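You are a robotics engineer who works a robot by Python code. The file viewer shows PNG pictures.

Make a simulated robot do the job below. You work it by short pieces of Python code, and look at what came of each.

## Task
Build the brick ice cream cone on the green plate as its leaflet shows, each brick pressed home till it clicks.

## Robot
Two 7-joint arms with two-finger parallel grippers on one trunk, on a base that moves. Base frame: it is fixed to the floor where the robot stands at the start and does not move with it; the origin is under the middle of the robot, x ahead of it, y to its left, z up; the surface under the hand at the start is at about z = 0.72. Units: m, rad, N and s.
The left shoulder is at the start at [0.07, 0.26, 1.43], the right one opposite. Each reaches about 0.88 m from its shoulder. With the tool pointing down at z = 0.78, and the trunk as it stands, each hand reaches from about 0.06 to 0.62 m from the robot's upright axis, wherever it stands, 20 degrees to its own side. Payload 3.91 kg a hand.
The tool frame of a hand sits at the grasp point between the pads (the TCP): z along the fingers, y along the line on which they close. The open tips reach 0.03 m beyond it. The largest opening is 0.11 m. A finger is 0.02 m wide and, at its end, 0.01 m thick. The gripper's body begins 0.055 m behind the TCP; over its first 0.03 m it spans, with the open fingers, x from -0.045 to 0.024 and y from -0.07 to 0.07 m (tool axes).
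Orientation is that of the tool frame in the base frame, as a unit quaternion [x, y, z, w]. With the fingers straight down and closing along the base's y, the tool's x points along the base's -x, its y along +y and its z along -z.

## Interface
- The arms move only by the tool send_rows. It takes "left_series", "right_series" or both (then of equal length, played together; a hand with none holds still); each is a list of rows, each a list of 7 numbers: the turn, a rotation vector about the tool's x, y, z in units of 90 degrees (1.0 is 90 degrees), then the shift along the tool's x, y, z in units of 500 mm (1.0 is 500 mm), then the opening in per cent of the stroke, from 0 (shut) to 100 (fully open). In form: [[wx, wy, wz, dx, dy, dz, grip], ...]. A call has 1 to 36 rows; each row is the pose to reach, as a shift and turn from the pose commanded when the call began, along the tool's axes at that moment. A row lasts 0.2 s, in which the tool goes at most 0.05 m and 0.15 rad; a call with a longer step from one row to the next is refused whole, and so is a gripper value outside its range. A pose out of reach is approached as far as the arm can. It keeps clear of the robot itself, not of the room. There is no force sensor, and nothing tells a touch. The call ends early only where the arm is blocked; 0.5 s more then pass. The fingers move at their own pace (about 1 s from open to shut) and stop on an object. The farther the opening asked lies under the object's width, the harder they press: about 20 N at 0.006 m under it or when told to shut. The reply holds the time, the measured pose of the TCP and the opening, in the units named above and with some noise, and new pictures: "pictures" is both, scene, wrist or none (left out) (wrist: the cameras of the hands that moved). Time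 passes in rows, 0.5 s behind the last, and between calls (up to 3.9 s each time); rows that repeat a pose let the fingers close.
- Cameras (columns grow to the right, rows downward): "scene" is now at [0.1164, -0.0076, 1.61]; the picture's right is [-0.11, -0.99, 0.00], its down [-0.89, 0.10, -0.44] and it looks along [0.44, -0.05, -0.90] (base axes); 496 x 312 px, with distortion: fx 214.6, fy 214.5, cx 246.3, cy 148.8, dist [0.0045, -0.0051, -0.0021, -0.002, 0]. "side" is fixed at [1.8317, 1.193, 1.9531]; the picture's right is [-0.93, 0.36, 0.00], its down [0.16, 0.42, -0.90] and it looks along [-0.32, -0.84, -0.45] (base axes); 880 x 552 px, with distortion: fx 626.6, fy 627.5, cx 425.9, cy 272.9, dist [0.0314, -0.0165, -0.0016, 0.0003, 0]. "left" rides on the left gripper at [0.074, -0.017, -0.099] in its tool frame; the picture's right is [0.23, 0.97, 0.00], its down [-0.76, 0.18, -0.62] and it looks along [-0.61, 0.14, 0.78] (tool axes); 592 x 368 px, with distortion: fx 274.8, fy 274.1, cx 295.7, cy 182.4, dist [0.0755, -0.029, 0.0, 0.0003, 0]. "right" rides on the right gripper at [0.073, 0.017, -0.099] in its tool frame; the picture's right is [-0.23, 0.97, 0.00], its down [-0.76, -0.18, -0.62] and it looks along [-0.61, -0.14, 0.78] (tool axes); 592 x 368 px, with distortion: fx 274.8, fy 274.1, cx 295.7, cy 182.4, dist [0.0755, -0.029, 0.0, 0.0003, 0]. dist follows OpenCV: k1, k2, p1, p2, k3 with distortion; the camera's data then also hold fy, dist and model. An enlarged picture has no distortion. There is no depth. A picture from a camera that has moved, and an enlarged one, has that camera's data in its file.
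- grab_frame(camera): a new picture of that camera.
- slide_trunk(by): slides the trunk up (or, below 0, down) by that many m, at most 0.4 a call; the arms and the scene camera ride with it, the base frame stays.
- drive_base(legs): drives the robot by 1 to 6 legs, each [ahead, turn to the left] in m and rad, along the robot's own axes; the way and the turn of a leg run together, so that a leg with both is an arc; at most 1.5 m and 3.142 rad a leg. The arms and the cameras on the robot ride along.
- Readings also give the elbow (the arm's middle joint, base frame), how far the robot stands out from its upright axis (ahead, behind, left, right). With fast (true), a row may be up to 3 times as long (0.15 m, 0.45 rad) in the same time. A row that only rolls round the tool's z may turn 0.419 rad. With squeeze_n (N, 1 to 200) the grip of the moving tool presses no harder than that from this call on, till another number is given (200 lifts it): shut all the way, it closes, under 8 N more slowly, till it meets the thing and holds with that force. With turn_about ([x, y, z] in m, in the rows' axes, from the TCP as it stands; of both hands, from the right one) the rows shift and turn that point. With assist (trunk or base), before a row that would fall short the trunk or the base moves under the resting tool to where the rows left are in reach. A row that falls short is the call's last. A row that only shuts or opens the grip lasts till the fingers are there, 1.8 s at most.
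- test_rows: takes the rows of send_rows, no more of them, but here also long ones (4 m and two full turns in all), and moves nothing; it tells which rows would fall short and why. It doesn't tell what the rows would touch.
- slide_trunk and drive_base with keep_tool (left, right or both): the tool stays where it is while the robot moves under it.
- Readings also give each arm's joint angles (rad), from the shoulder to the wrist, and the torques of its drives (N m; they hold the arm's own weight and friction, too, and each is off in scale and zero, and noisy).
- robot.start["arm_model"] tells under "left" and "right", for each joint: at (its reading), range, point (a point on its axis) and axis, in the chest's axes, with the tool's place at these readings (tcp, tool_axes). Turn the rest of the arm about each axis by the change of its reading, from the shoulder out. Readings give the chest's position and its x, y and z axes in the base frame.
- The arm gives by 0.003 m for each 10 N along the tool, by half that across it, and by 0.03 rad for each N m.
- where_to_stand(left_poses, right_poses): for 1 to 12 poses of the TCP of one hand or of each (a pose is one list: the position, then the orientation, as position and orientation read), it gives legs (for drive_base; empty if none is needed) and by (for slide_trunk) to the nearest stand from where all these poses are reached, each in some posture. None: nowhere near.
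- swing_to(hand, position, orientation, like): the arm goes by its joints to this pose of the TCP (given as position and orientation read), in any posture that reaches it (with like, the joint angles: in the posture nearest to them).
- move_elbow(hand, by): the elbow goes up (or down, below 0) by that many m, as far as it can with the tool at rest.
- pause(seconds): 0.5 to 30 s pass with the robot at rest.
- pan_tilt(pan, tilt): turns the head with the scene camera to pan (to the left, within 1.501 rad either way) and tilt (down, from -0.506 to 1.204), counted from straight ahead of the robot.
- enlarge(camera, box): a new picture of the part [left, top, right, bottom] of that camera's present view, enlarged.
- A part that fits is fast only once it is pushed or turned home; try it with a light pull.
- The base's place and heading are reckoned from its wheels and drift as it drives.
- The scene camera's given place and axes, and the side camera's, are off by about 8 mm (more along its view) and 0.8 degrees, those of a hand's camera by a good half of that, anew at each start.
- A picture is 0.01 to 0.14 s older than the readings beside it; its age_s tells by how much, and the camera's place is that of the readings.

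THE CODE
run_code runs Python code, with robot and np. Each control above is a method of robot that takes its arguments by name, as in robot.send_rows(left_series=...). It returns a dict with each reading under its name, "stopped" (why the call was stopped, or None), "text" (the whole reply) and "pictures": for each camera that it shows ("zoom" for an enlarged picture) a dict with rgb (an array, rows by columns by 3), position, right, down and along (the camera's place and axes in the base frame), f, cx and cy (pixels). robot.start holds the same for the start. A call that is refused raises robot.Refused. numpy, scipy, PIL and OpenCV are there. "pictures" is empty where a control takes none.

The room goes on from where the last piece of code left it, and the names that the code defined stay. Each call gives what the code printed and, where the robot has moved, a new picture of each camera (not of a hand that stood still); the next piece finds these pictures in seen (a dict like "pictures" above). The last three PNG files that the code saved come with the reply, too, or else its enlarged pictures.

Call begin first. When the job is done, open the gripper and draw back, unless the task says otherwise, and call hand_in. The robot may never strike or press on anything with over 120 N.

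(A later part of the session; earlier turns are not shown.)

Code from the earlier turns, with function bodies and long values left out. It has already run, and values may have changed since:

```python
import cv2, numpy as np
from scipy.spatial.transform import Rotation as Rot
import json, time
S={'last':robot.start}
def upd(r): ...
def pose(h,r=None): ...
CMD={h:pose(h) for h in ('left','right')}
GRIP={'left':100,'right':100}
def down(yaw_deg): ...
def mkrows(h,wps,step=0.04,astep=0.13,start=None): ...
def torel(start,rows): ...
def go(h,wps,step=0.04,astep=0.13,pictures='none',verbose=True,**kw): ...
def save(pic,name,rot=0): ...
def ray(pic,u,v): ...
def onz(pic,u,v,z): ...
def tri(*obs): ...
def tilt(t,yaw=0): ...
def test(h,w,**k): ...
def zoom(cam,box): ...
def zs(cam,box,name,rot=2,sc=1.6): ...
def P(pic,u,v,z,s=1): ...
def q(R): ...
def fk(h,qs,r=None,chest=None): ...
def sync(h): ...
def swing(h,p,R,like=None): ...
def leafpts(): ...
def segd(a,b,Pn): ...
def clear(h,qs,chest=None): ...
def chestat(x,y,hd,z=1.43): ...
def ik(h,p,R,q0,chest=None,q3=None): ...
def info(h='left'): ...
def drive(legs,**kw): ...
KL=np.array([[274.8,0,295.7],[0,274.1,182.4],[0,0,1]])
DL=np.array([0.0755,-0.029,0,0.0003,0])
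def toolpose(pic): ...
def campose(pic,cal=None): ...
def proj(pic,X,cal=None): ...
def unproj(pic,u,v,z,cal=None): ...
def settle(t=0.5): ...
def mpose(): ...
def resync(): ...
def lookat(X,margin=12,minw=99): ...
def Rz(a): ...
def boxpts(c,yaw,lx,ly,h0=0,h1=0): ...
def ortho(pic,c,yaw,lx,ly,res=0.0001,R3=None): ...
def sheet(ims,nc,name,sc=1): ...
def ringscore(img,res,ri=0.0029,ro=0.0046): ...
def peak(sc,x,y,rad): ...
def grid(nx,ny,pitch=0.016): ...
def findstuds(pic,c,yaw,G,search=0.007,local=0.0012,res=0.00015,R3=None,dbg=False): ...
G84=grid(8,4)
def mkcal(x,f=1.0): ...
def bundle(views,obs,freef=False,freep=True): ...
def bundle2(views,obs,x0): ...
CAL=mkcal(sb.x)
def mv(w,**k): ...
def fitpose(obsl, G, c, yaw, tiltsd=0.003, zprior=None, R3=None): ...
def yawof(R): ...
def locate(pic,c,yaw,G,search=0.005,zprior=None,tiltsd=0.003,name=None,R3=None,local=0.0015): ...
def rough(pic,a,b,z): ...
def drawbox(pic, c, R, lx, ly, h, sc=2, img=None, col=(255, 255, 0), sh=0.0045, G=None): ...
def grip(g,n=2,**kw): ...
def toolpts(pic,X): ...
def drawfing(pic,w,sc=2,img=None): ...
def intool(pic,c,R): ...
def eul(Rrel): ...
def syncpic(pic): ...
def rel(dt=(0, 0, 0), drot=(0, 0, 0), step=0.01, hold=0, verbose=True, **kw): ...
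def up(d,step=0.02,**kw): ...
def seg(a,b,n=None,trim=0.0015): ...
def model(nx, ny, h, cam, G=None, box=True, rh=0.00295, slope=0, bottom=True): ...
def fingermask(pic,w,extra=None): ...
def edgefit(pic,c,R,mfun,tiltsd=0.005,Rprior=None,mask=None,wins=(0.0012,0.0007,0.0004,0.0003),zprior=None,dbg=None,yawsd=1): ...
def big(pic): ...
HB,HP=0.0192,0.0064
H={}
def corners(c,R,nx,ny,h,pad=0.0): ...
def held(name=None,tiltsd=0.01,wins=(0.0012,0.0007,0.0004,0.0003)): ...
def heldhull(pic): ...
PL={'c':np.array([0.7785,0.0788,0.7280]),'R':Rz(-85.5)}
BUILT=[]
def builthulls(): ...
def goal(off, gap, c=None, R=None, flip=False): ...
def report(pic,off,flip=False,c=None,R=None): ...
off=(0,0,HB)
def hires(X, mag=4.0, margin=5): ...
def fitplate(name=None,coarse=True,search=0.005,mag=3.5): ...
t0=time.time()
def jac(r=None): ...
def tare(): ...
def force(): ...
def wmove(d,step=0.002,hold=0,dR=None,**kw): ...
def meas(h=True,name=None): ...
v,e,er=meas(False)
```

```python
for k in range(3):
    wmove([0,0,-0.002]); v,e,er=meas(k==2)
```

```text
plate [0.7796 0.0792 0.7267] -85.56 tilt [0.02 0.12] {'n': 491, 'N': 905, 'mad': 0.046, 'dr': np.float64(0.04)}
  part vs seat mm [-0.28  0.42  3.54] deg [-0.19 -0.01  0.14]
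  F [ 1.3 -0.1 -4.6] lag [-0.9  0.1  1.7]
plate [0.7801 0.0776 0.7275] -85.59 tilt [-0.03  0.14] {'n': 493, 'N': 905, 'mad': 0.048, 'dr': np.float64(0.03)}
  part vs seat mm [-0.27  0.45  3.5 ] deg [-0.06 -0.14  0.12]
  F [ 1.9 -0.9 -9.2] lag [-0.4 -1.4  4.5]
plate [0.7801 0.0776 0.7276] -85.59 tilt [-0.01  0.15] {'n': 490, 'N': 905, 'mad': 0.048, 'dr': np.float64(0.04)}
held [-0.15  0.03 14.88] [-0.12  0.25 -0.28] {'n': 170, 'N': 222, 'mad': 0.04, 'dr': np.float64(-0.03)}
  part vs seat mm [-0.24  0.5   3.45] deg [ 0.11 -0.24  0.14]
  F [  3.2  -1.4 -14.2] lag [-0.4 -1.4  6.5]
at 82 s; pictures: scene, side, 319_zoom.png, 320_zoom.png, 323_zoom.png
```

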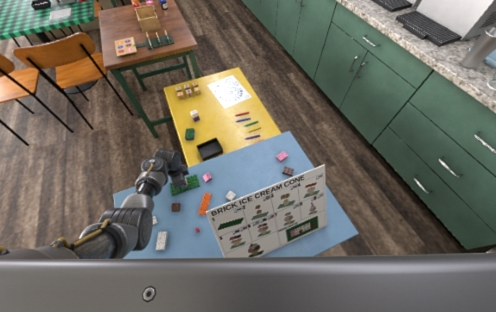

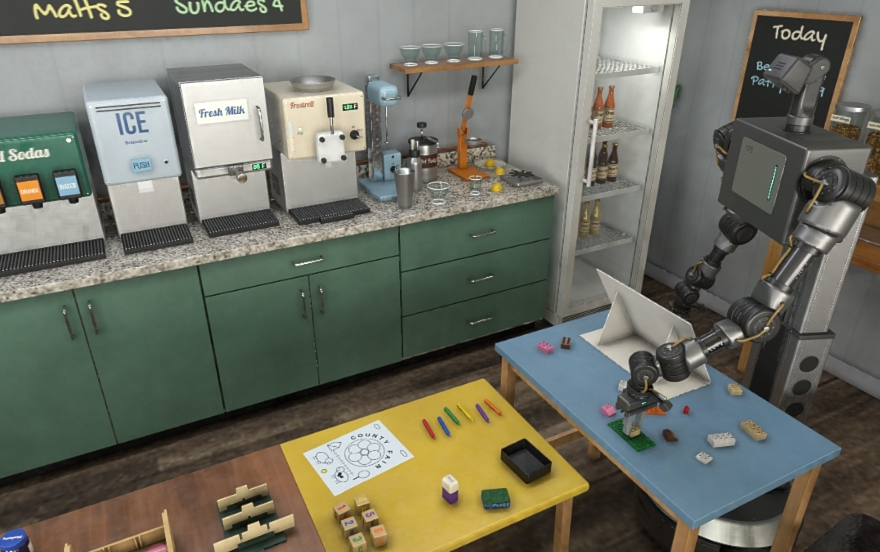

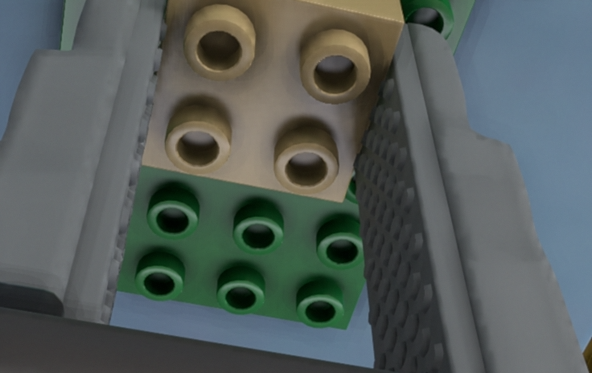

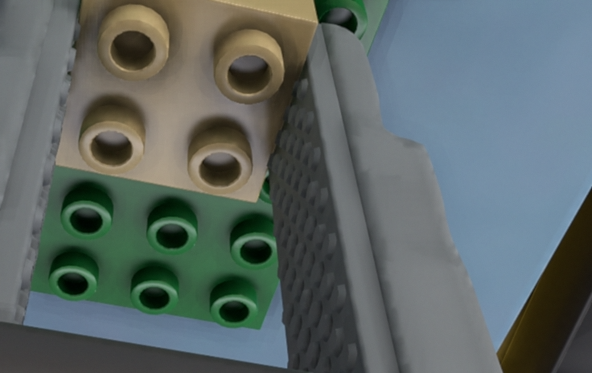

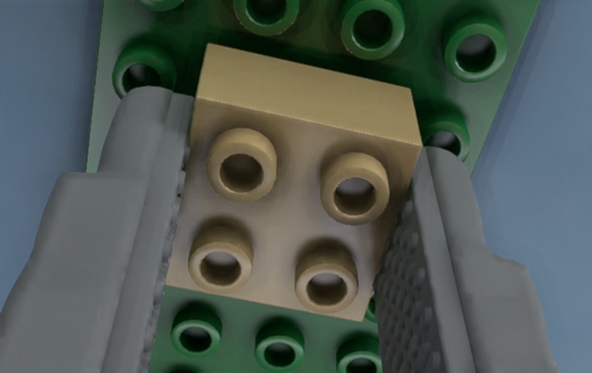

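```python
for k in range(3):
    wmove([0,0,-0.002]); v,e,er=meas(True)
    if e[2]<0.002: break
```

```text
plate [0.7802 0.0775 0.7276] -85.59 tilt [-0.01  0.15] {'n': 492, 'N': 905, 'mad': 0.046, 'dr': np.float64(0.04)}
held [-1.200e-01  1.000e-02  1.483e+01] [-0.15  0.2  -0.29] {'n': 170, 'N': 222, 'mad': 0.047, 'dr': np.float64(-0.02)}
  part vs seat mm [-0.25  0.52  3.46] deg [ 0.11 -0.24  0.16]
  F [  4.8  -1.8 -19.4] lag [-0.4 -1.5  8.4]
STOP None time: 83.6
left_position: [0.7818, 0.0801, 0.7666]
left_orientation: [0.68, 0.733, -0.003, 0.002]
left_width: 0.0309
left_joint angles: [0.403, 0.105, -0.012, 0.796, -0.302, -1.187, -0.958]
left_joint torques: [12.02, 0.33, 0.6, 1.03, 0.29, 1.24, 0.0]
left_elbow: [0.5216, 0.1606, 1.0942]
right_position: [0.1257, -0.4838, 0.6096]
right_orientation: [0.096, 0.99, -0.098, -0.013]
right_width: 0.1099
right_joint angles: [-0.45, 0.215, 0.016, 0.906, 0.0, -0.457, -0.014]
right_joint torques: [-3.6, 4.98, 0.82, 2.86, 0.43, 0.19, -0.01]
right_elbow: [0.0451, -0.3698, 1.08]
left joints allow a turn abo
plate [0.7808 0.0779 0.7273] -85.55 tilt [0.06 0.16] {'n': 491, 'N': 905, 'mad': 0.048, 'dr': np.float64(0.04)}
held [-1.200e-01 -1.000e-02  1.477e+01] [-0.27  0.07 -0.28] {'n': 170, 'N': 222, 'mad': 0.043, 'dr': np.float64(-0.03)}
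  part vs seat mm [-0.23  0.55  3.39] deg [ 0.1  -0.18  0.13]
  F [  6.8  -2.8 -24.5] lag [ 0.4 -1.2 10. ]
STOP None time: 84.6
left_position: [0.7807, 0.0787, 0.7657]
left_orientation: [0.68, 0.733, -0.003, 0.002]
left_width: 0.0309
left_joint angles: [0.405, 0.106, -0.014, 0.791, -0.3, -1.183, -0.958]
left_joint torques: [9.89, 1.77, 0.68, 0.15, 0.39, 1.26, 0.0]
left_elbow: [0.5214, 0.1592, 1.0931]
right_position: [0.1255, -0.4839, 0.6094]
right_orientation: [0.096, 0.991, -0.097, -0.013]
right_width: 0.1099
right_joint angles: [-0.45, 0.215, 0.016, 0.906, 0.0, -0.457, -0.014]
right_joint torques: [-3.8, 4.91, 0.95, 3.03, 0.45, 0.17, -0.05]
right_elbow: [0.0433, -0.3667, 1.0847]
left joints allow a turn ab
plate [0.7809 0.0778 0.7273] -85.54 tilt [0.03 0.17] {'n': 493, 'N': 905, 'mad': 0.047, 'dr': np.float64(0.04)}
held [-0.11 -0.03 14.51] [-0.18  0.07 -0.24] {'n': 170, 'N': 222, 'mad': 0.048, 'dr': np.float64(-0.05)}
  part vs seat mm [-0.22  0.57  3.41] deg [ 0.07 -0.16  0.08]
  F [  8.1  -1.6 -29.3] lag [ 0.5 -1.3 11.8]
at 85 s; pictures: scene, side, 356_zoom.png, 357_zoom.png, 360_zoom.png
```

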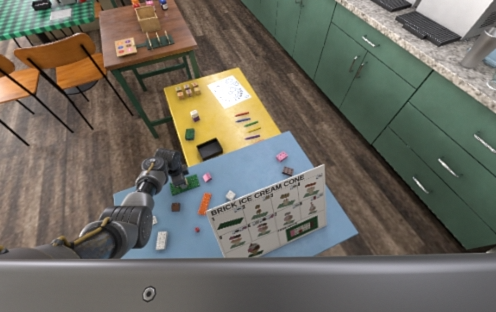

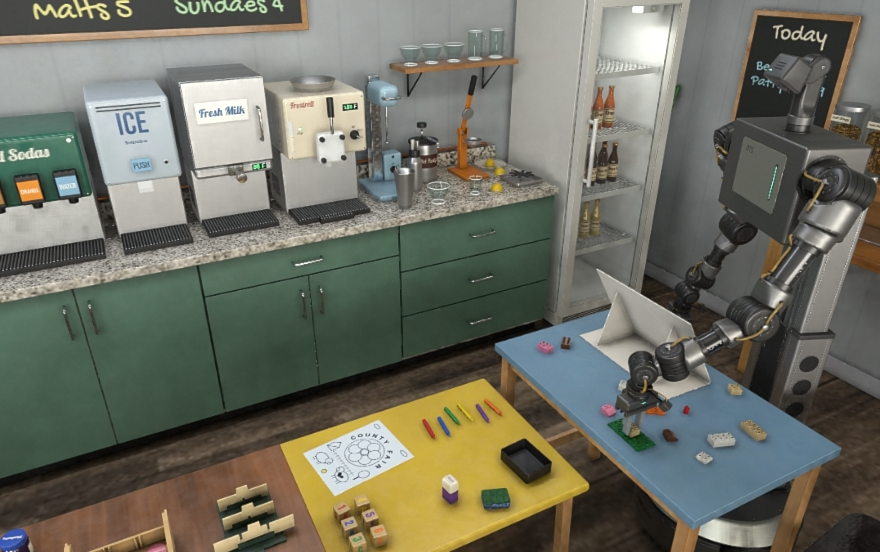

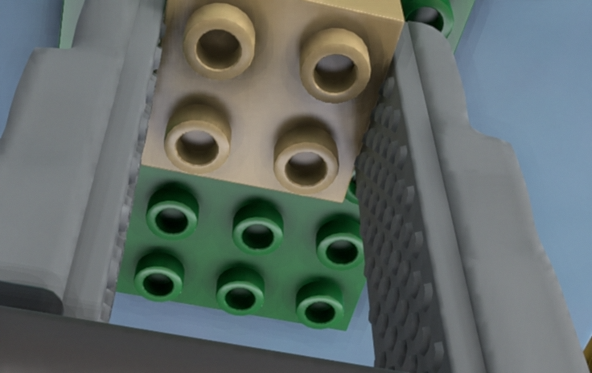

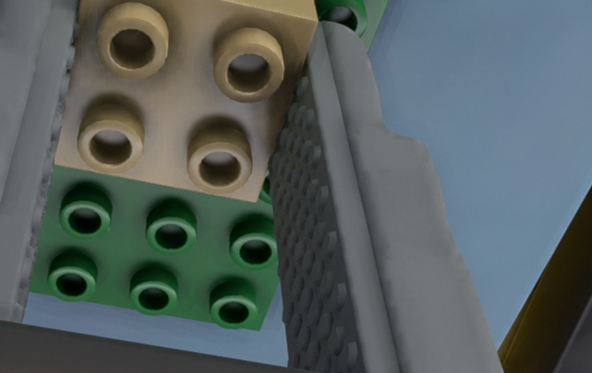

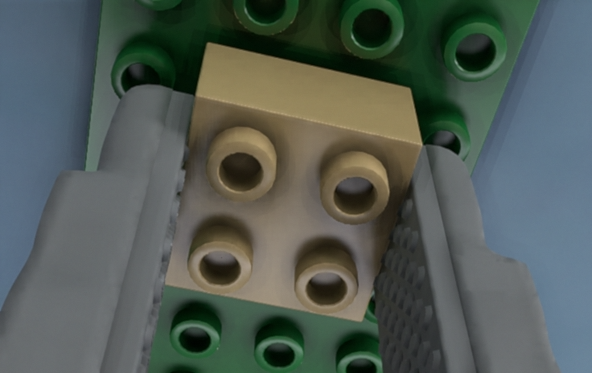

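```python
def go(h,wps,step=0.04,astep=0.13,pictures='none',verbose=True,tol=0.012,**kw):
    rows=mkrows(h,wps,step,astep)
    for k in range(0,len(rows),36):
        ch=rows[k:k+36]
        r=upd(robot.send_rows(**{h+'_series':torel(CMD[h],ch)},pictures=pictures if k+36>=len(rows) else 'none',**kw))
        CMD[h]=(ch[-1][0].copy(),ch[-1][1]);GRIP[h]=ch[-1][2]
        p,R=pose(h)
        e=p-CMD[h][0]; er=(R*CMD[h][1].inv()).as_rotvec()
        odd=[l for l in r['text'].split('\n') if 'reach' in l or 'block' in l or 'back' in l]
        if r['stopped'] or odd or np.linalg.norm(e)>tol:
            print('STOP',r['stopped'],odd,(e*1e3).round(1)); S['stopped']=True
            return r
    if verbose: print(h,'at',p.round(4),'err mm',(e*1000).round(1),'rot err deg',np.degrees(er).round(2),'w',r[h+'_width'],'t',r['time'])
    return r
def wmove(d,step=0.002,hold=0,dR=None,**kw):
    p,R=CMD['left']; t=(p+np.array(d),R if dR is None else dR*R); S['stopped']=False
    return go('left',[t]+[t]*hold,step=step,verbose=False,tol=0.04,**kw)
wmove([0,0,0.0125]); v,e,er=meas(True)
for k in range(3):
    if np.hypot(e[0],e[1])<0.0002: break
    wmove(PL['R']@np.array([-e[0]*0.8,-e[1]*0.8,0])); v,e,er=meas(False)
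```

```text
plate [0.7812 0.0781 0.7273] -85.54 tilt [0.02 0.15] {'n': 490, 'N': 905, 'mad': 0.047, 'dr': np.float64(0.04)}
held [-0.11  0.02 14.5 ] [-0.2   0.08 -0.26] {'n': 170, 'N': 222, 'mad': 0.039, 'dr': np.float64(-0.04)}
  part vs seat mm [-0.22  0.44  3.56] deg [-0.05 -0.23  0.14]
  F [0.4 0.1 0. ] lag [ 0.7 -0.9 -0.6]
plate [0.7801 0.0771 0.7287] -85.44 tilt [0.01 0.15] {'n': 488, 'N': 905, 'mad': 0.05, 'dr': np.float64(0.04)}
  part vs seat mm [0.76 0.13 3.57] deg [-0.01 -0.23  0.14]
  F [ 0.3 -0.4 -1.2] lag [-0.3 -2.8  0.8]
plate [0.7808 0.0769 0.7275] -85.54 tilt [0.06 0.23] {'n': 494, 'N': 905, 'mad': 0.051, 'dr': np.float64(0.04)}
  part vs seat mm [-0.11  0.53  3.56] deg [-0.05 -0.21  0.14]
  F [0.4 0.2 0.4] lag [ 0.9 -2.6 -0.3]
plate [0.7795 0.0774 0.727 ] -86.06 tilt [ 0.29 -0.17] {'n': 304, 'N': 905, 'mad': 0.081, 'dr': np.float64(0.02)}
  part vs seat mm [-0.83 -0.8   4.6 ] deg [ 0.17 -0.54  0.65]
  F [ 0.1  0.1 -0.4] lag [-1.4 -1.5  0.2]
at 90 s; pictures: scene, side, 398_zoom.png, 399_zoom.png, 400_zoom.png
```

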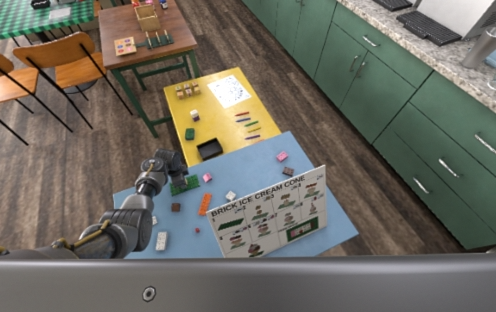

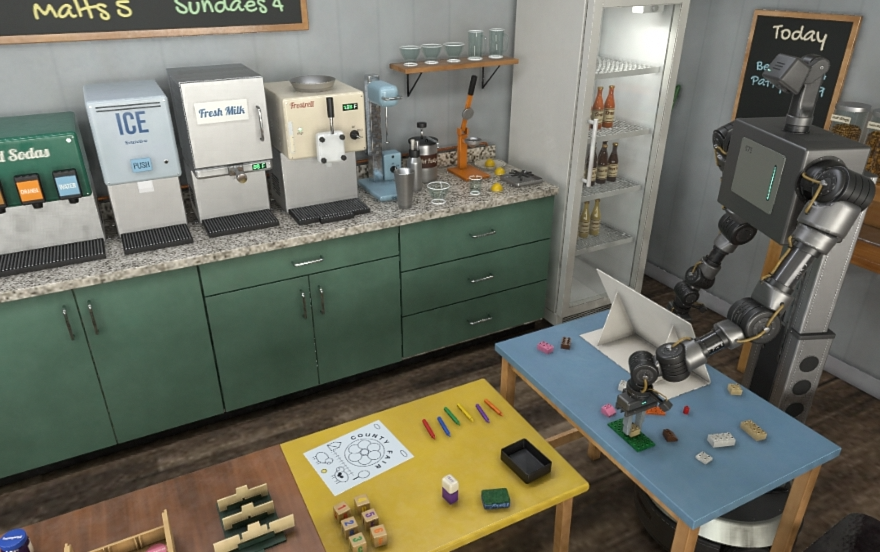

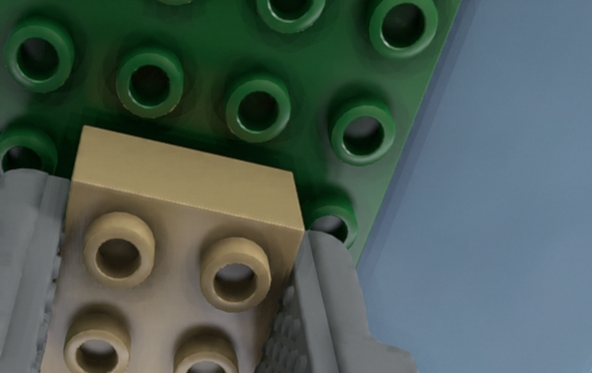

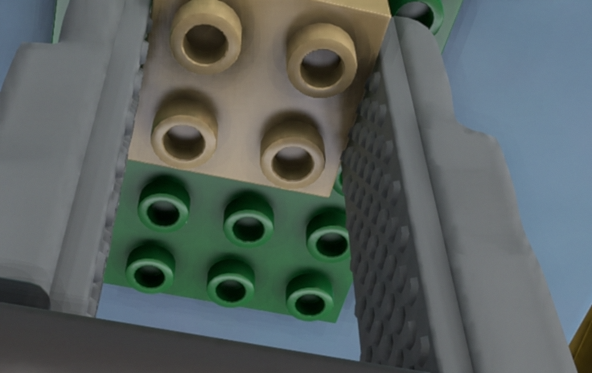

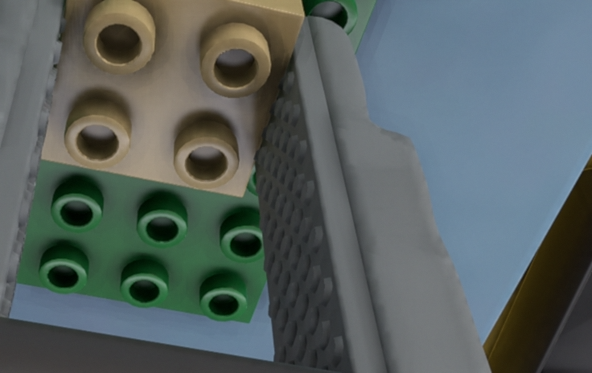

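```python
def meas(h=True,name=None,st=True):
    if st: settle()
    v=fitplate(coarse=True,search=0.003,name=name)
    if h: held()
    e,er=report(v,off); print('  F',force(),'lag',((toolpose(v)[0]-CMD['left'][0])*1e3).round(1)); return v,e,er
v,e,er=meas(True,st=False)
zs('side',[560,385,707,477],'a.png',0,1.6)
```

```text
plate [0.779  0.0777 0.7271] -85.55 tilt [0.05 0.13] {'n': 492, 'N': 905, 'mad': 0.049, 'dr': np.float64(0.03)}
held [-0.08  0.02 14.5 ] [-0.16 -0.03 -0.24] {'n': 170, 'N': 222, 'mad': 0.039, 'dr': np.float64(-0.03)}
  part vs seat mm [-0.43 -0.31  4.47] deg [-0.08 -0.33  0.13]
  F [ 0.1  0.1 -0.4] lag [-1.4 -1.5  0.2]
at 90 s; pictures: a.png
```

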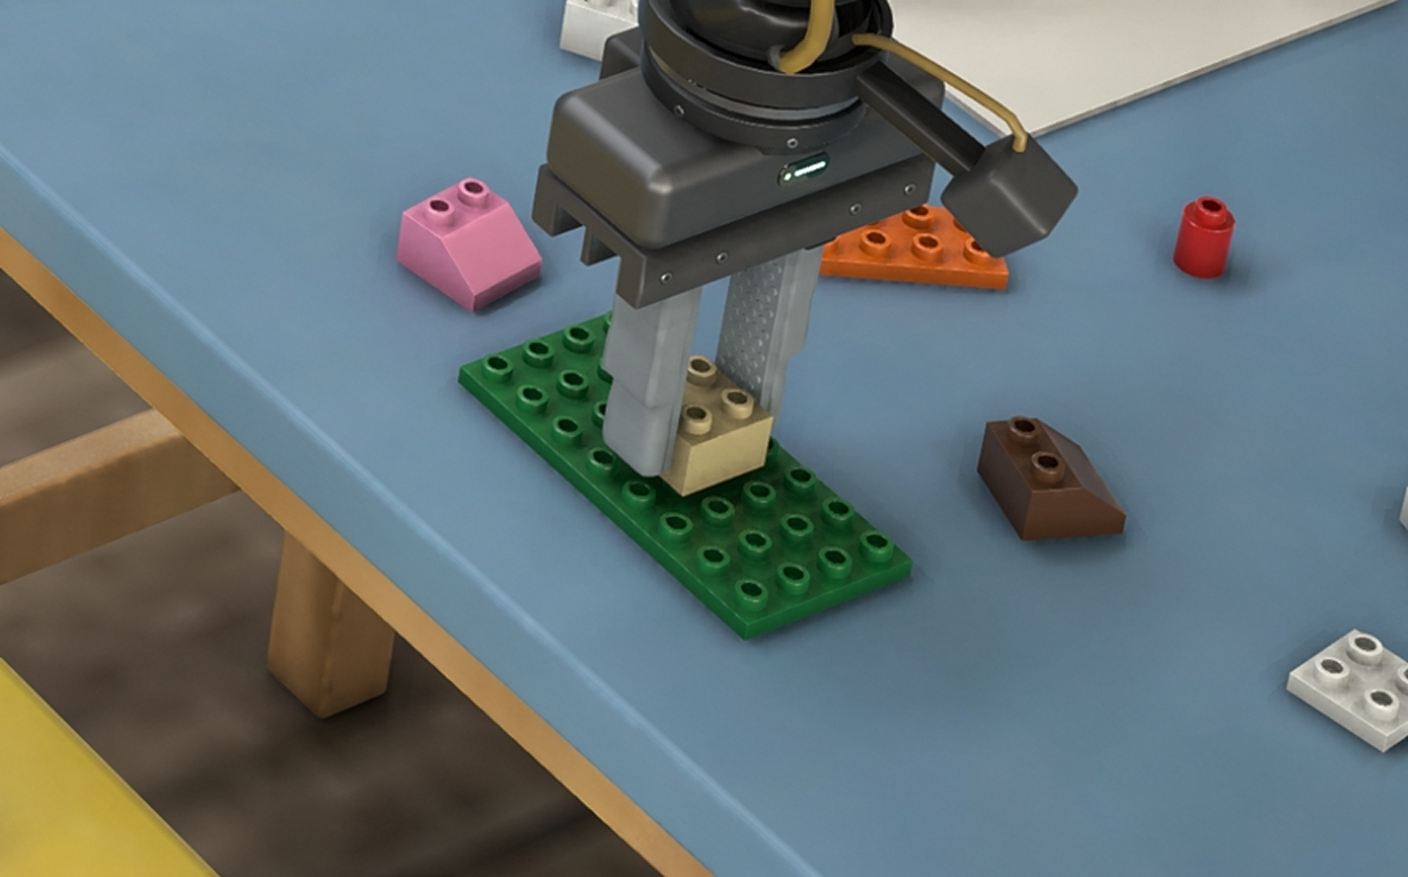

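```python
wmove([0,0,-0.0015]); v,e,er=meas(False)
if e[2]>0.0038:
    wmove([0,0,-0.001]); v,e,er=meas(False)
grip(45); Hs=dict(H); H.clear()
BUILT[:]=[(0,0,HB+0.0036,2,2,HB)]
def fitpart(offb,dim,name=None,mf=None,hulls=None,tiltsd=0.01,yaw=0,wins=(0.002,0.0012,0.0007,0.0004,0.0003)):
    c=PL['c']+PL['R']@np.array(offb); R=PL['R']@Rz(yaw); nx,ny,h=dim
    v=lookat(corners(c,R,nx,ny,h,0.006),margin=4); im=big(v) if name else None
    c,R=edgefit(v,c,R,mf or (lambda cam:model(nx,ny,h,cam)),mask=fingermask(v,S['last']['left_width'],heldhull(v)+(hulls or [])),dbg=im,tiltsd=tiltsd,wins=wins)
    o=PL['R'].T@(c-PL['c']); er=np.degrees(Rot.from_matrix(PL['R'].T@R@Rz(-yaw)).as_rotvec())
    print('part in plate axes',(o*1e3).round(2),'diff',((o-offb)*1e3).round(2),er.round(2),S['fit'])
    if name: save(drawbox(v,c,R,nx*.016-.0002,ny*.016-.0002,h,img=im),name)
    return c,R,v
up(0.03,step=0.01); grip(100); settle()
v=fitplate(); fitpart((0,0,HB+0.0036),(2,2,HB))
p,R=CMD['left']
mv([(p+[-0.02,0,0],down(4.5))]); settle(); v=fitplate('a.png'); fitpart((0,0,HB+0.0036),(2,2,HB),'b.png');
```

```text
plate [0.7802 0.0786 0.7272] -85.5 tilt [0.04 0.12] {'n': 490, 'N': 905, 'mad': 0.049, 'dr': np.float64(0.04)}
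  part vs seat mm [-0.51 -0.16  3.41] deg [-0.03 -0.31  0.11]
  F [ 1.   0.  -3.9] lag [-0.  -0.5  0.7]
grip 45 width 0.0499 None
left at [0.7803 0.0786 0.7953] err mm [ 0.2 -1.4  1.7] rot err deg [-0.15 -0.18 -0.02] w 0.0499 t 93.0
  q [0.346, 0.096, 0.04, 0.995, -0.365, -1.332, -0.923] elbow [0.5039, 0.1628, 1.0864] clear fore 0.117 base [0.1984, -0.0588, -0.289] chest z 1.4305
grip 100 width 0.1097 None
plate [0.7802 0.078  0.7271] -85.51 tilt [0.07 0.27] {'n': 705, 'N': 905, 'mad': 0.059, 'dr': np.float64(0.03)}
part in plate axes [-0.34  0.17 22.45] diff [-0.34  0.17 -0.35] [-0.08 -1.98  0.19] {'n': 222, 'N': 222, 'mad': 0.04, 'dr': np.float64(-0.0)}
left at [0.7602 0.0786 0.7942] err mm [ 0.1 -1.4  0.6] rot err deg [-0.22 -0.35 -0.14] w 0.1097 t 97.6
  q [0.297, -0.066, 0.124, 1.086, 0.442, -1.346, -0.169] elbow [0.4711, 0.1125, 1.0738] clear fore 0.076 base [0.1984, -0.0588, -0.289] chest z 1.4298
plate [0.7812 0.0795 0.7277] -85.54 tilt [0.37 0.18] {'n': 788, 'N': 958, 'mad': 0.087, 'dr': np.float64(0.06)}
part in plate axes [-0.77  0.4  22.67] diff [-0.77  0.4  -0.13] [ 0.05 -1.37  0.45] {'n': 222, 'N': 222, 'mad': 0.051, 'dr': np.float64(0.05)}
at 98 s; pictures: scene, left, side, a.png, b.png
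```

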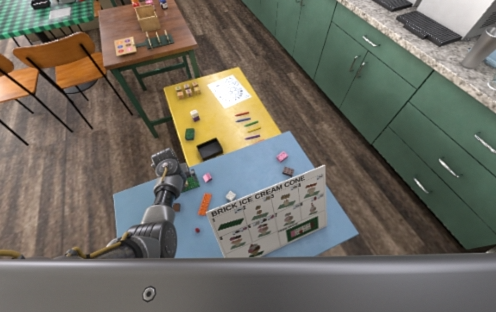

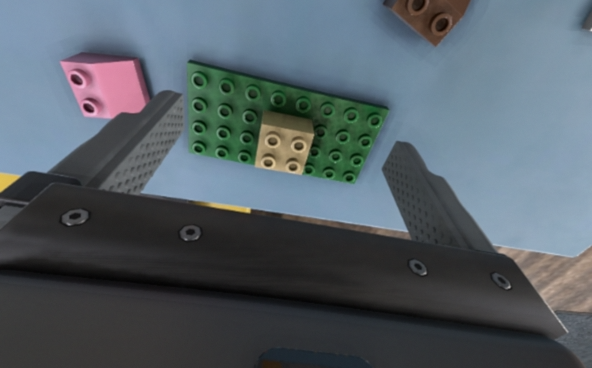

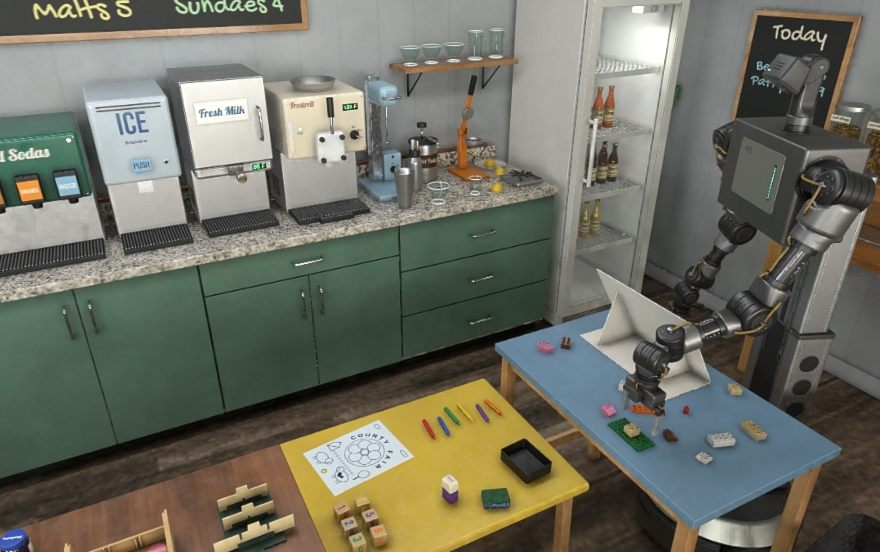

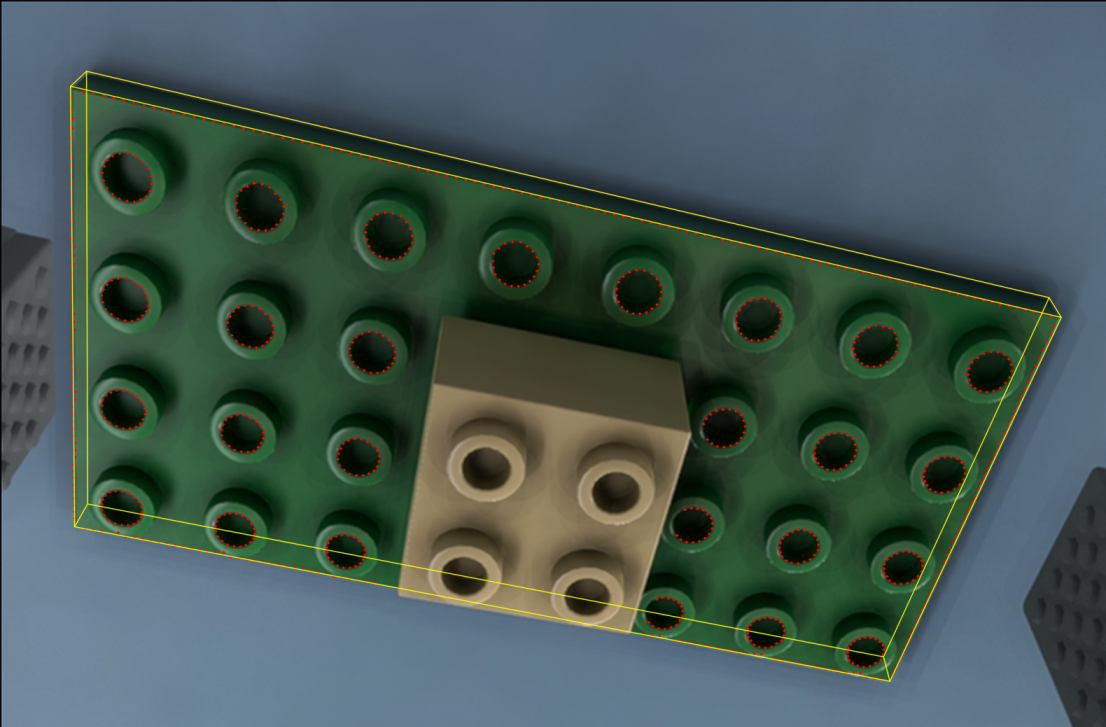

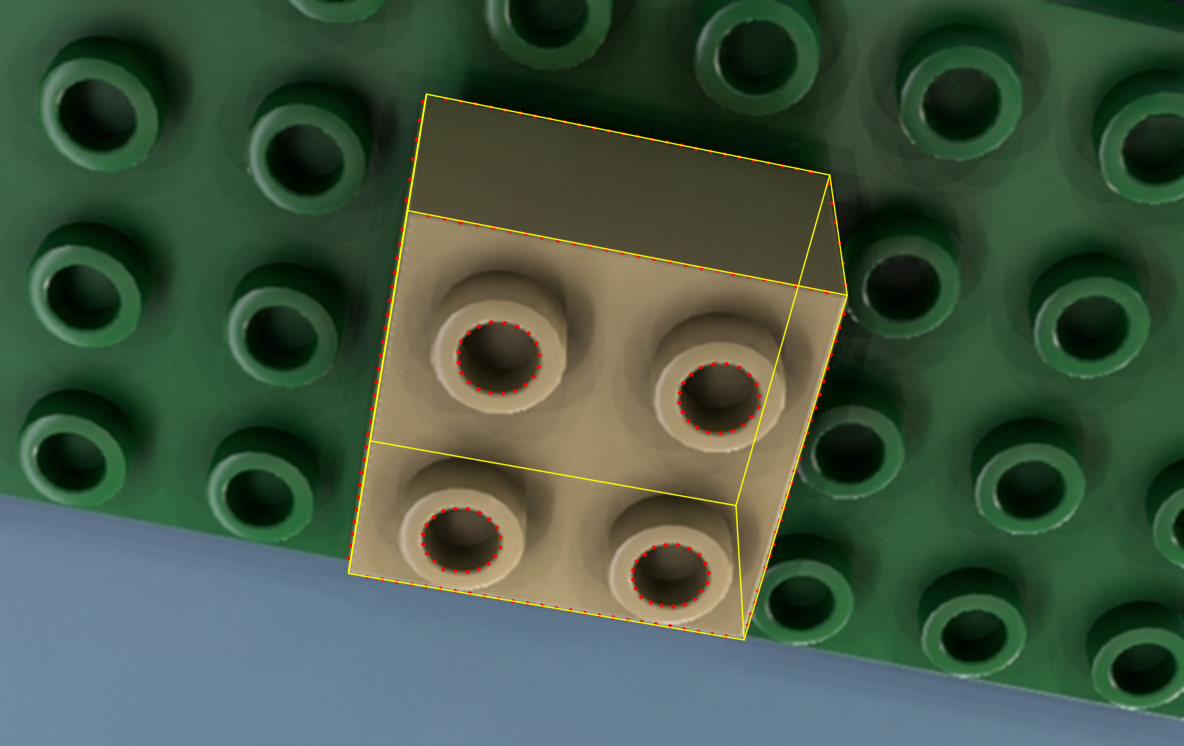

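```python
cB=PL['c']+[0,0,0.02]
mv([([cB[0]-0.03,cB[1],0.80],tilt(10,4.5)),([cB[0]-0.055,cB[1],0.775],tilt(33,4.5))]); settle()
v=fitplate(); fitpart((0,0,HB+0.0036),(2,2,HB),'b.png');
v=lookat(corners(PL['c']+[0,0,HB],PL['R'],2,2,HB,0.02)); save(big(v),'a.png',2)
```

```text
left at [0.7252 0.0794 0.7769] err mm [-1.  -0.1  1.9] rot err deg [-0.38 -0.26  0.04] w 0.1097 t 99.8
  q [-0.042, -0.161, 0.117, 1.347, 0.33, -0.675, -0.091] elbow [0.3396, 0.1117, 1.0559] clear fore 0.044 base [0.1984, -0.0588, -0.289] chest z 1.4298
plate [0.7833 0.0795 0.7281] -85.47 tilt [0.05 0.05] {'n': 739, 'N': 958, 'mad': 0.077, 'dr': np.float64(0.14)}
part in plate axes [-0.99  1.34 22.64] diff [-0.99  1.34 -0.16] [-0.08 -1.98  0.11] {'n': 215, 'N': 222, 'mad': 0.035, 'dr': np.float64(0.11)}
at 100 s; pictures: scene, left, side, b.png, a.png
```

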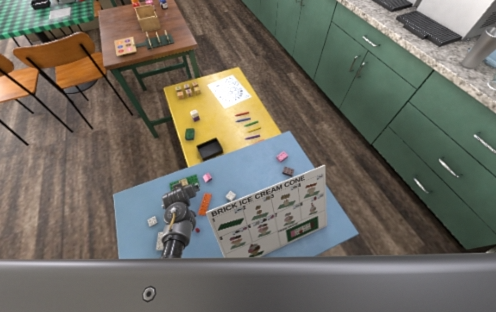

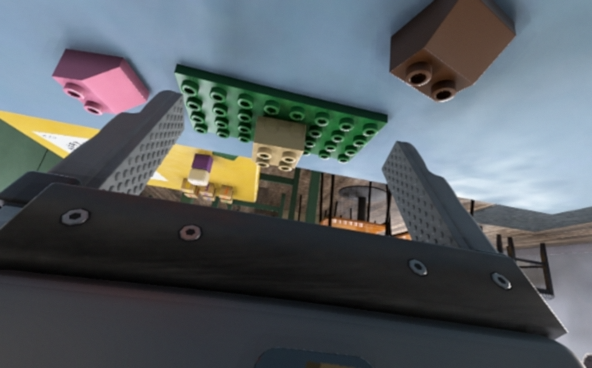

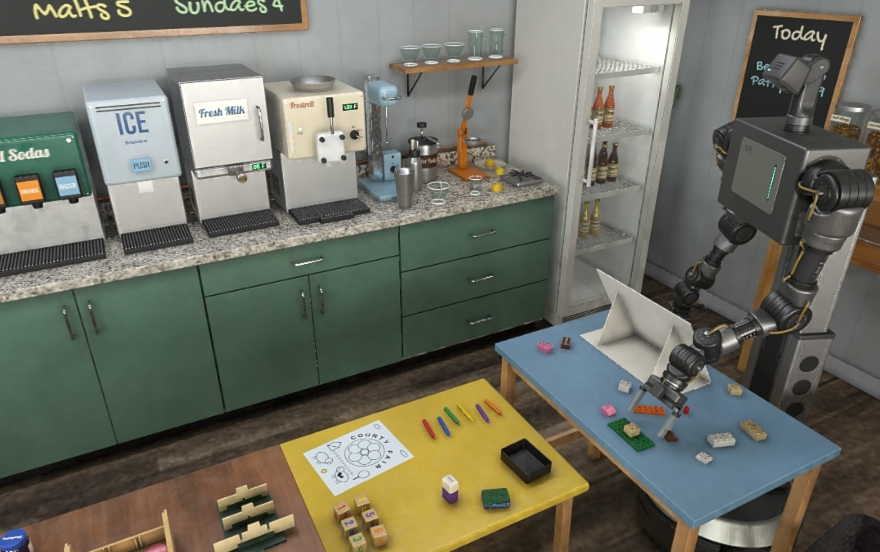

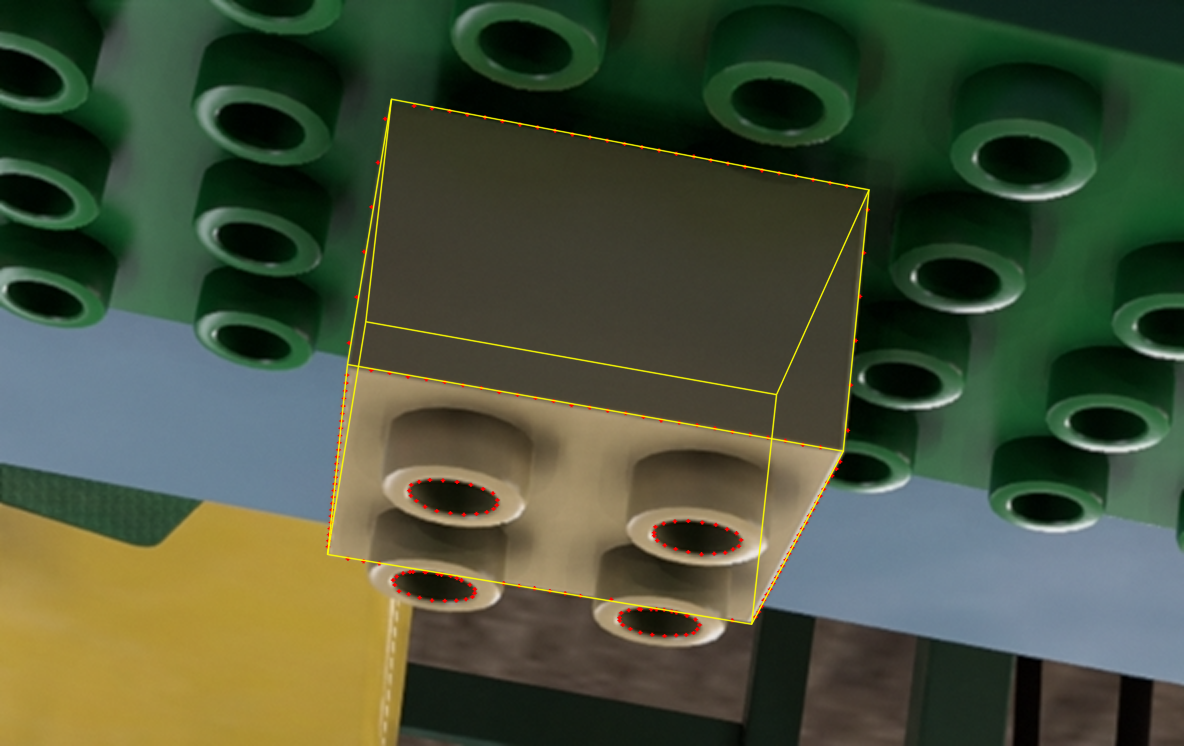

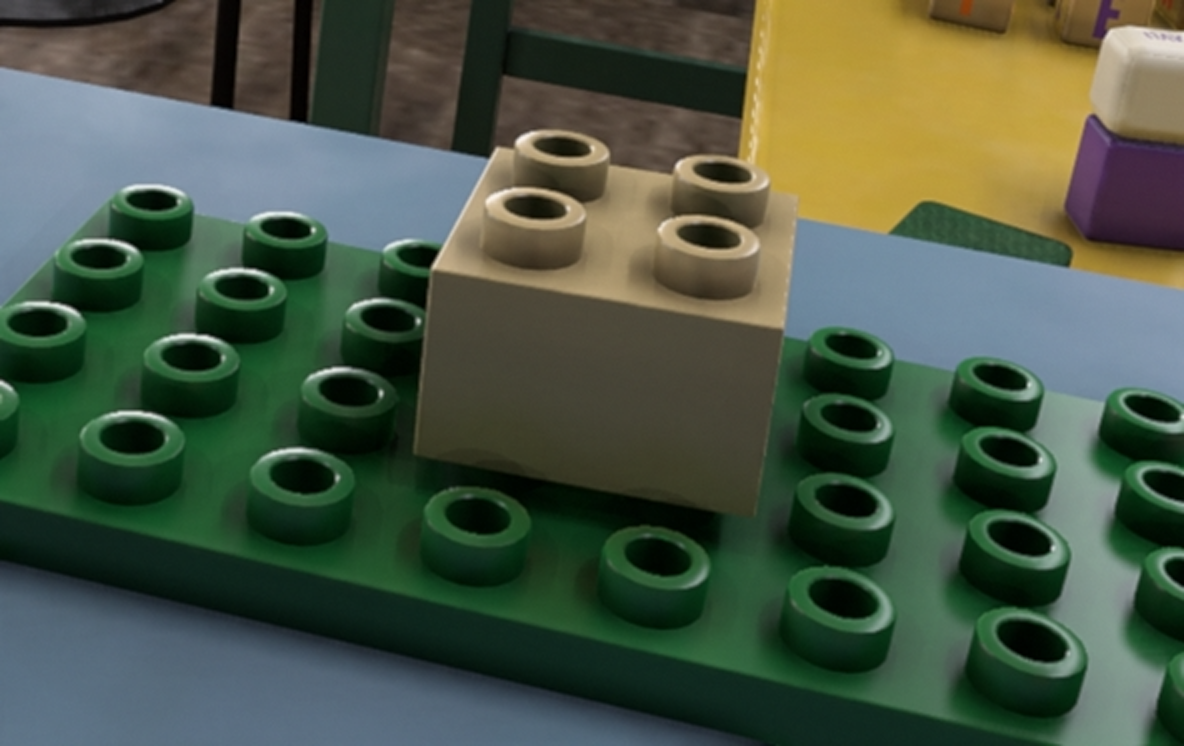

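```python
PL.update(c=np.array([0.7802,0.0782,0.7272]),R=Rz(-85.5))
mv([([cB[0]-0.03,cB[1],0.81],tilt(10,4.5)),([0.78,0.078,0.81],down(-20)),([0.78,0.078,0.81],down(-85.5))]); grip(6); settle()
v=fitplate(); syncpic(v)
ztop=PL['c'][2]+HB+0.0039
mv([([*PL['c'][:2],ztop+0.03+0.003],down(-85.5))],step=0.01); settle(); tare()
v=fitplate(); c,R,v2=fitpart((-0.0008,0,HB+0.0034),(2,2,HB),'b.png'); print(intool(v2,c,R)[0]*1e3)
```

```text
left at [0.7803 0.0769 0.8106] err mm [ 0.3 -1.1  0.6] rot err deg [-0.16 -0.01 -0.2 ] w 0.1097 t 104.0
  q [0.326, 0.077, 0.059, 1.075, -0.328, -1.398, -0.965] elbow [0.4938, 0.1567, 1.087] clear fore 0.112 base [0.1984, -0.0588, -0.289] chest z 1.4298
grip 6 width 0.0075 None
plate [0.7807 0.0799 0.7273] -85.41 tilt [-0.01  0.33] {'n': 456, 'N': 905, 'mad': 0.089, 'dr': np.float64(0.02)}
left at [0.7827 0.0813 0.7848] err mm [2.  1.4 1.4] rot err deg [ 0.  -0.  -0.2] w 0.0075 t 107.1
  q [0.358, 0.096, 0.021, 0.937, -0.3, -1.286, -0.972] elbow [0.508, 0.163, 1.0898] clear fore 0.116 base [0.1984, -0.0588, -0.289] chest z 1.4298
plate [0.7806 0.0791 0.7281] -85.41 tilt [-0.08  0.21] {'n': 458, 'N': 905, 'mad': 0.081, 'dr': np.float64(0.02)}
part in plate axes [ 0.09  0.04 22.51] diff [ 0.89  0.04 -0.09] [-0.14 -0.76 -0.05] {'n': 80, 'N': 222, 'mad': 0.008, 'dr': np.float64(0.0)}
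[-1.46938306 -0.79472789 33.30383256]
at 108 s; pictures: scene, left, side, b.png
```

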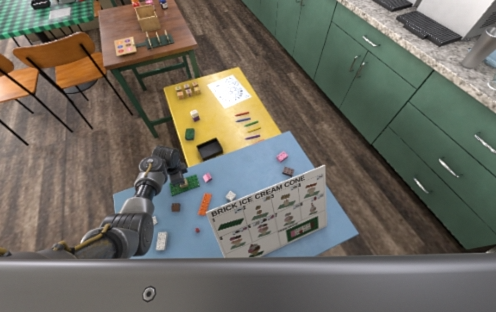

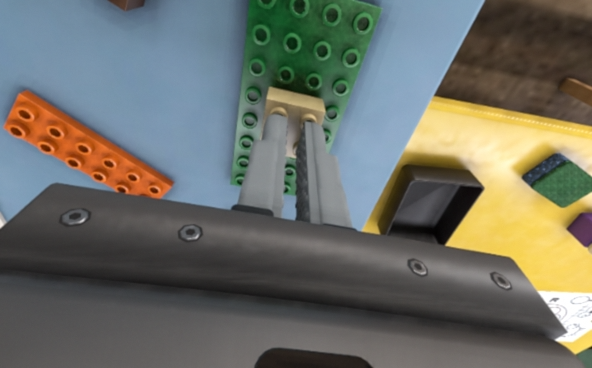

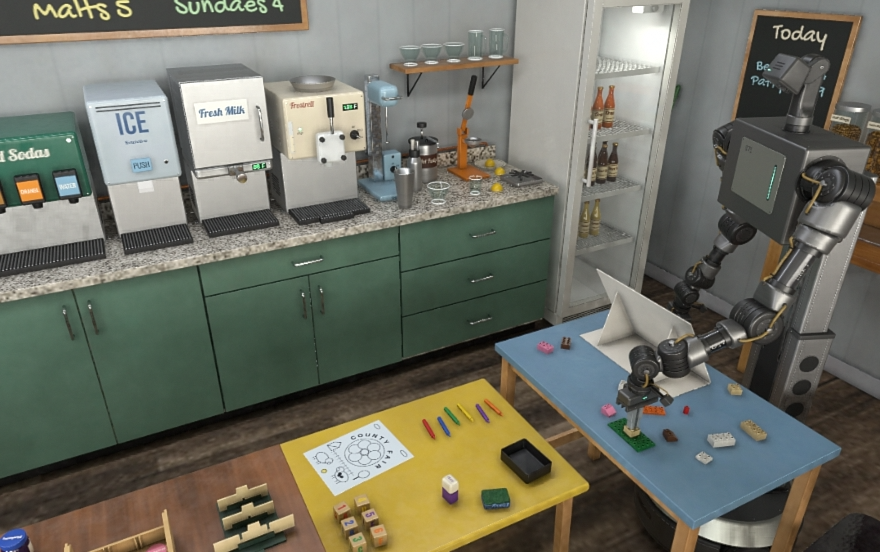

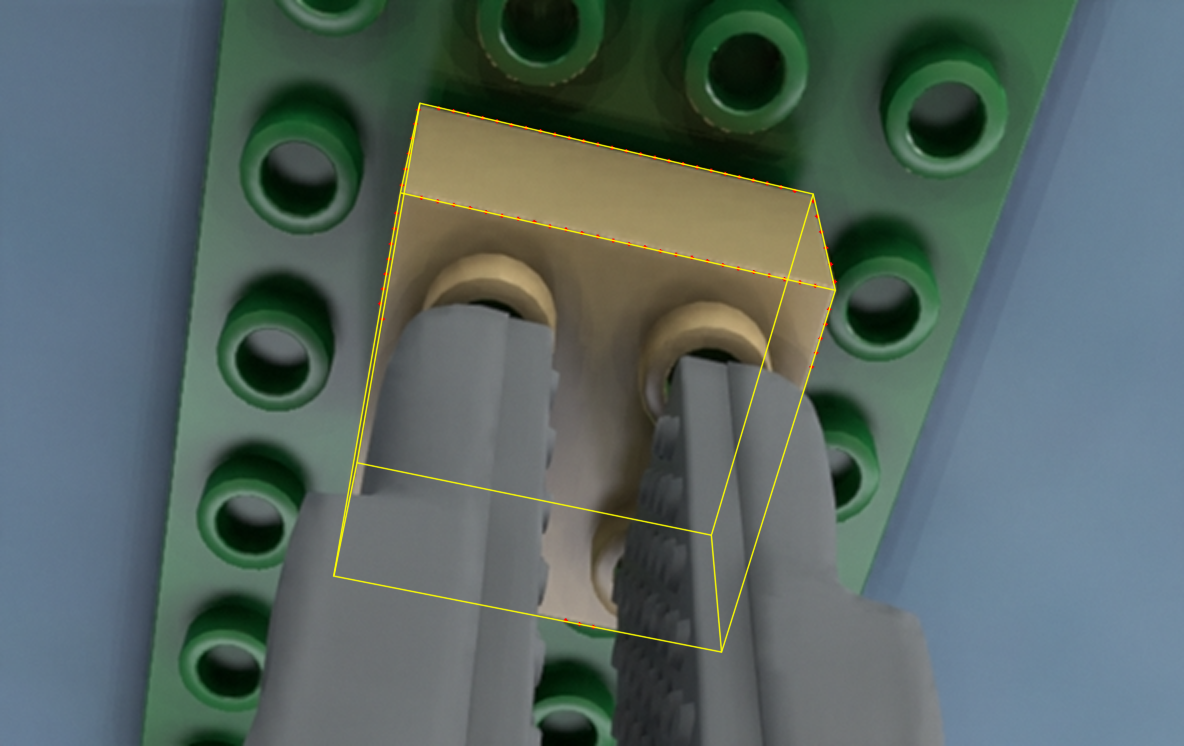

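```python
def tipmeas(part=None,name=None):
    settle(); v=fitplate(search=0.003); p,Rt=toolpose(v)
    o=PL['R'].T@(p+Rt@[0,0,0.03]-PL['c']); print('  tip in plate axes',(o*1e3).round(2),'F',force(),'lag',((p-CMD['left'][0])*1e3).round(1))
    if part: fitpart(*part,name=name)
    return o
wmove(PL['R']@np.array([0.0015,-0.0008,-0.002]))
for k in range(5):
    wmove([0,0,-0.003]); o=tipmeas()
    if o[2]<HB+0.0015: break
fitpart((0,0,o[2]),(2,2,HB),'b.png');
```

```text
plate [0.7799 0.0792 0.7274] -85.38 tilt [-0.07  0.32] {'n': 449, 'N': 905, 'mad': 0.074, 'dr': np.float64(0.03)}
  tip in plate axes [ 0.25  0.19 24.57] F [ 0.1 -0.4 -6.9] lag [-0.1  0.8  3.5]
plate [0.7814 0.0778 0.7275] -85.47 tilt [-0.05  0.2 ] {'n': 450, 'N': 905, 'mad': 0.08, 'dr': np.float64(0.02)}
  tip in plate axes [ 0.24  0.25 21.55] F [  0.3  -0.2 -10. ] lag [ 1.6 -0.6  3.6]
plate [0.7814 0.0778 0.7275] -85.49 tilt [-0.06  0.21] {'n': 451, 'N': 905, 'mad': 0.079, 'dr': np.float64(0.02)}
  tip in plate axes [ 0.24  0.27 21.54] F [  2.2  -1.  -17.8] lag [ 1.6 -0.7  6.6]
plate [0.7815 0.0778 0.7275] -85.48 tilt [-0.06  0.2 ] {'n': 451, 'N': 905, 'mad': 0.08, 'dr': np.float64(0.02)}
  tip in plate axes [ 0.25  0.29 21.51] F [  5.5  -1.8 -24.3] lag [ 1.7 -0.7  9.6]
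plate [0.7815 0.0778 0.7275] -85.48 tilt [-0.04  0.21] {'n': 451, 'N': 905, 'mad': 0.081, 'dr': np.float64(0.02)}
  tip in plate axes [ 0.26  0.28 21.48] F [  7.6  -2.4 -29.9] lag [ 1.7 -0.7 12.6]
part in plate axes [ 0.8  -0.08 18.72] diff [ 0.8  -0.08 -2.76] [ 0.07  0.78 -0.11] {'n': 85, 'N': 222, 'mad': 0.032, 'dr': np.float64(-0.22)}
at 114 s; pictures: scene, left, side, b.png
```

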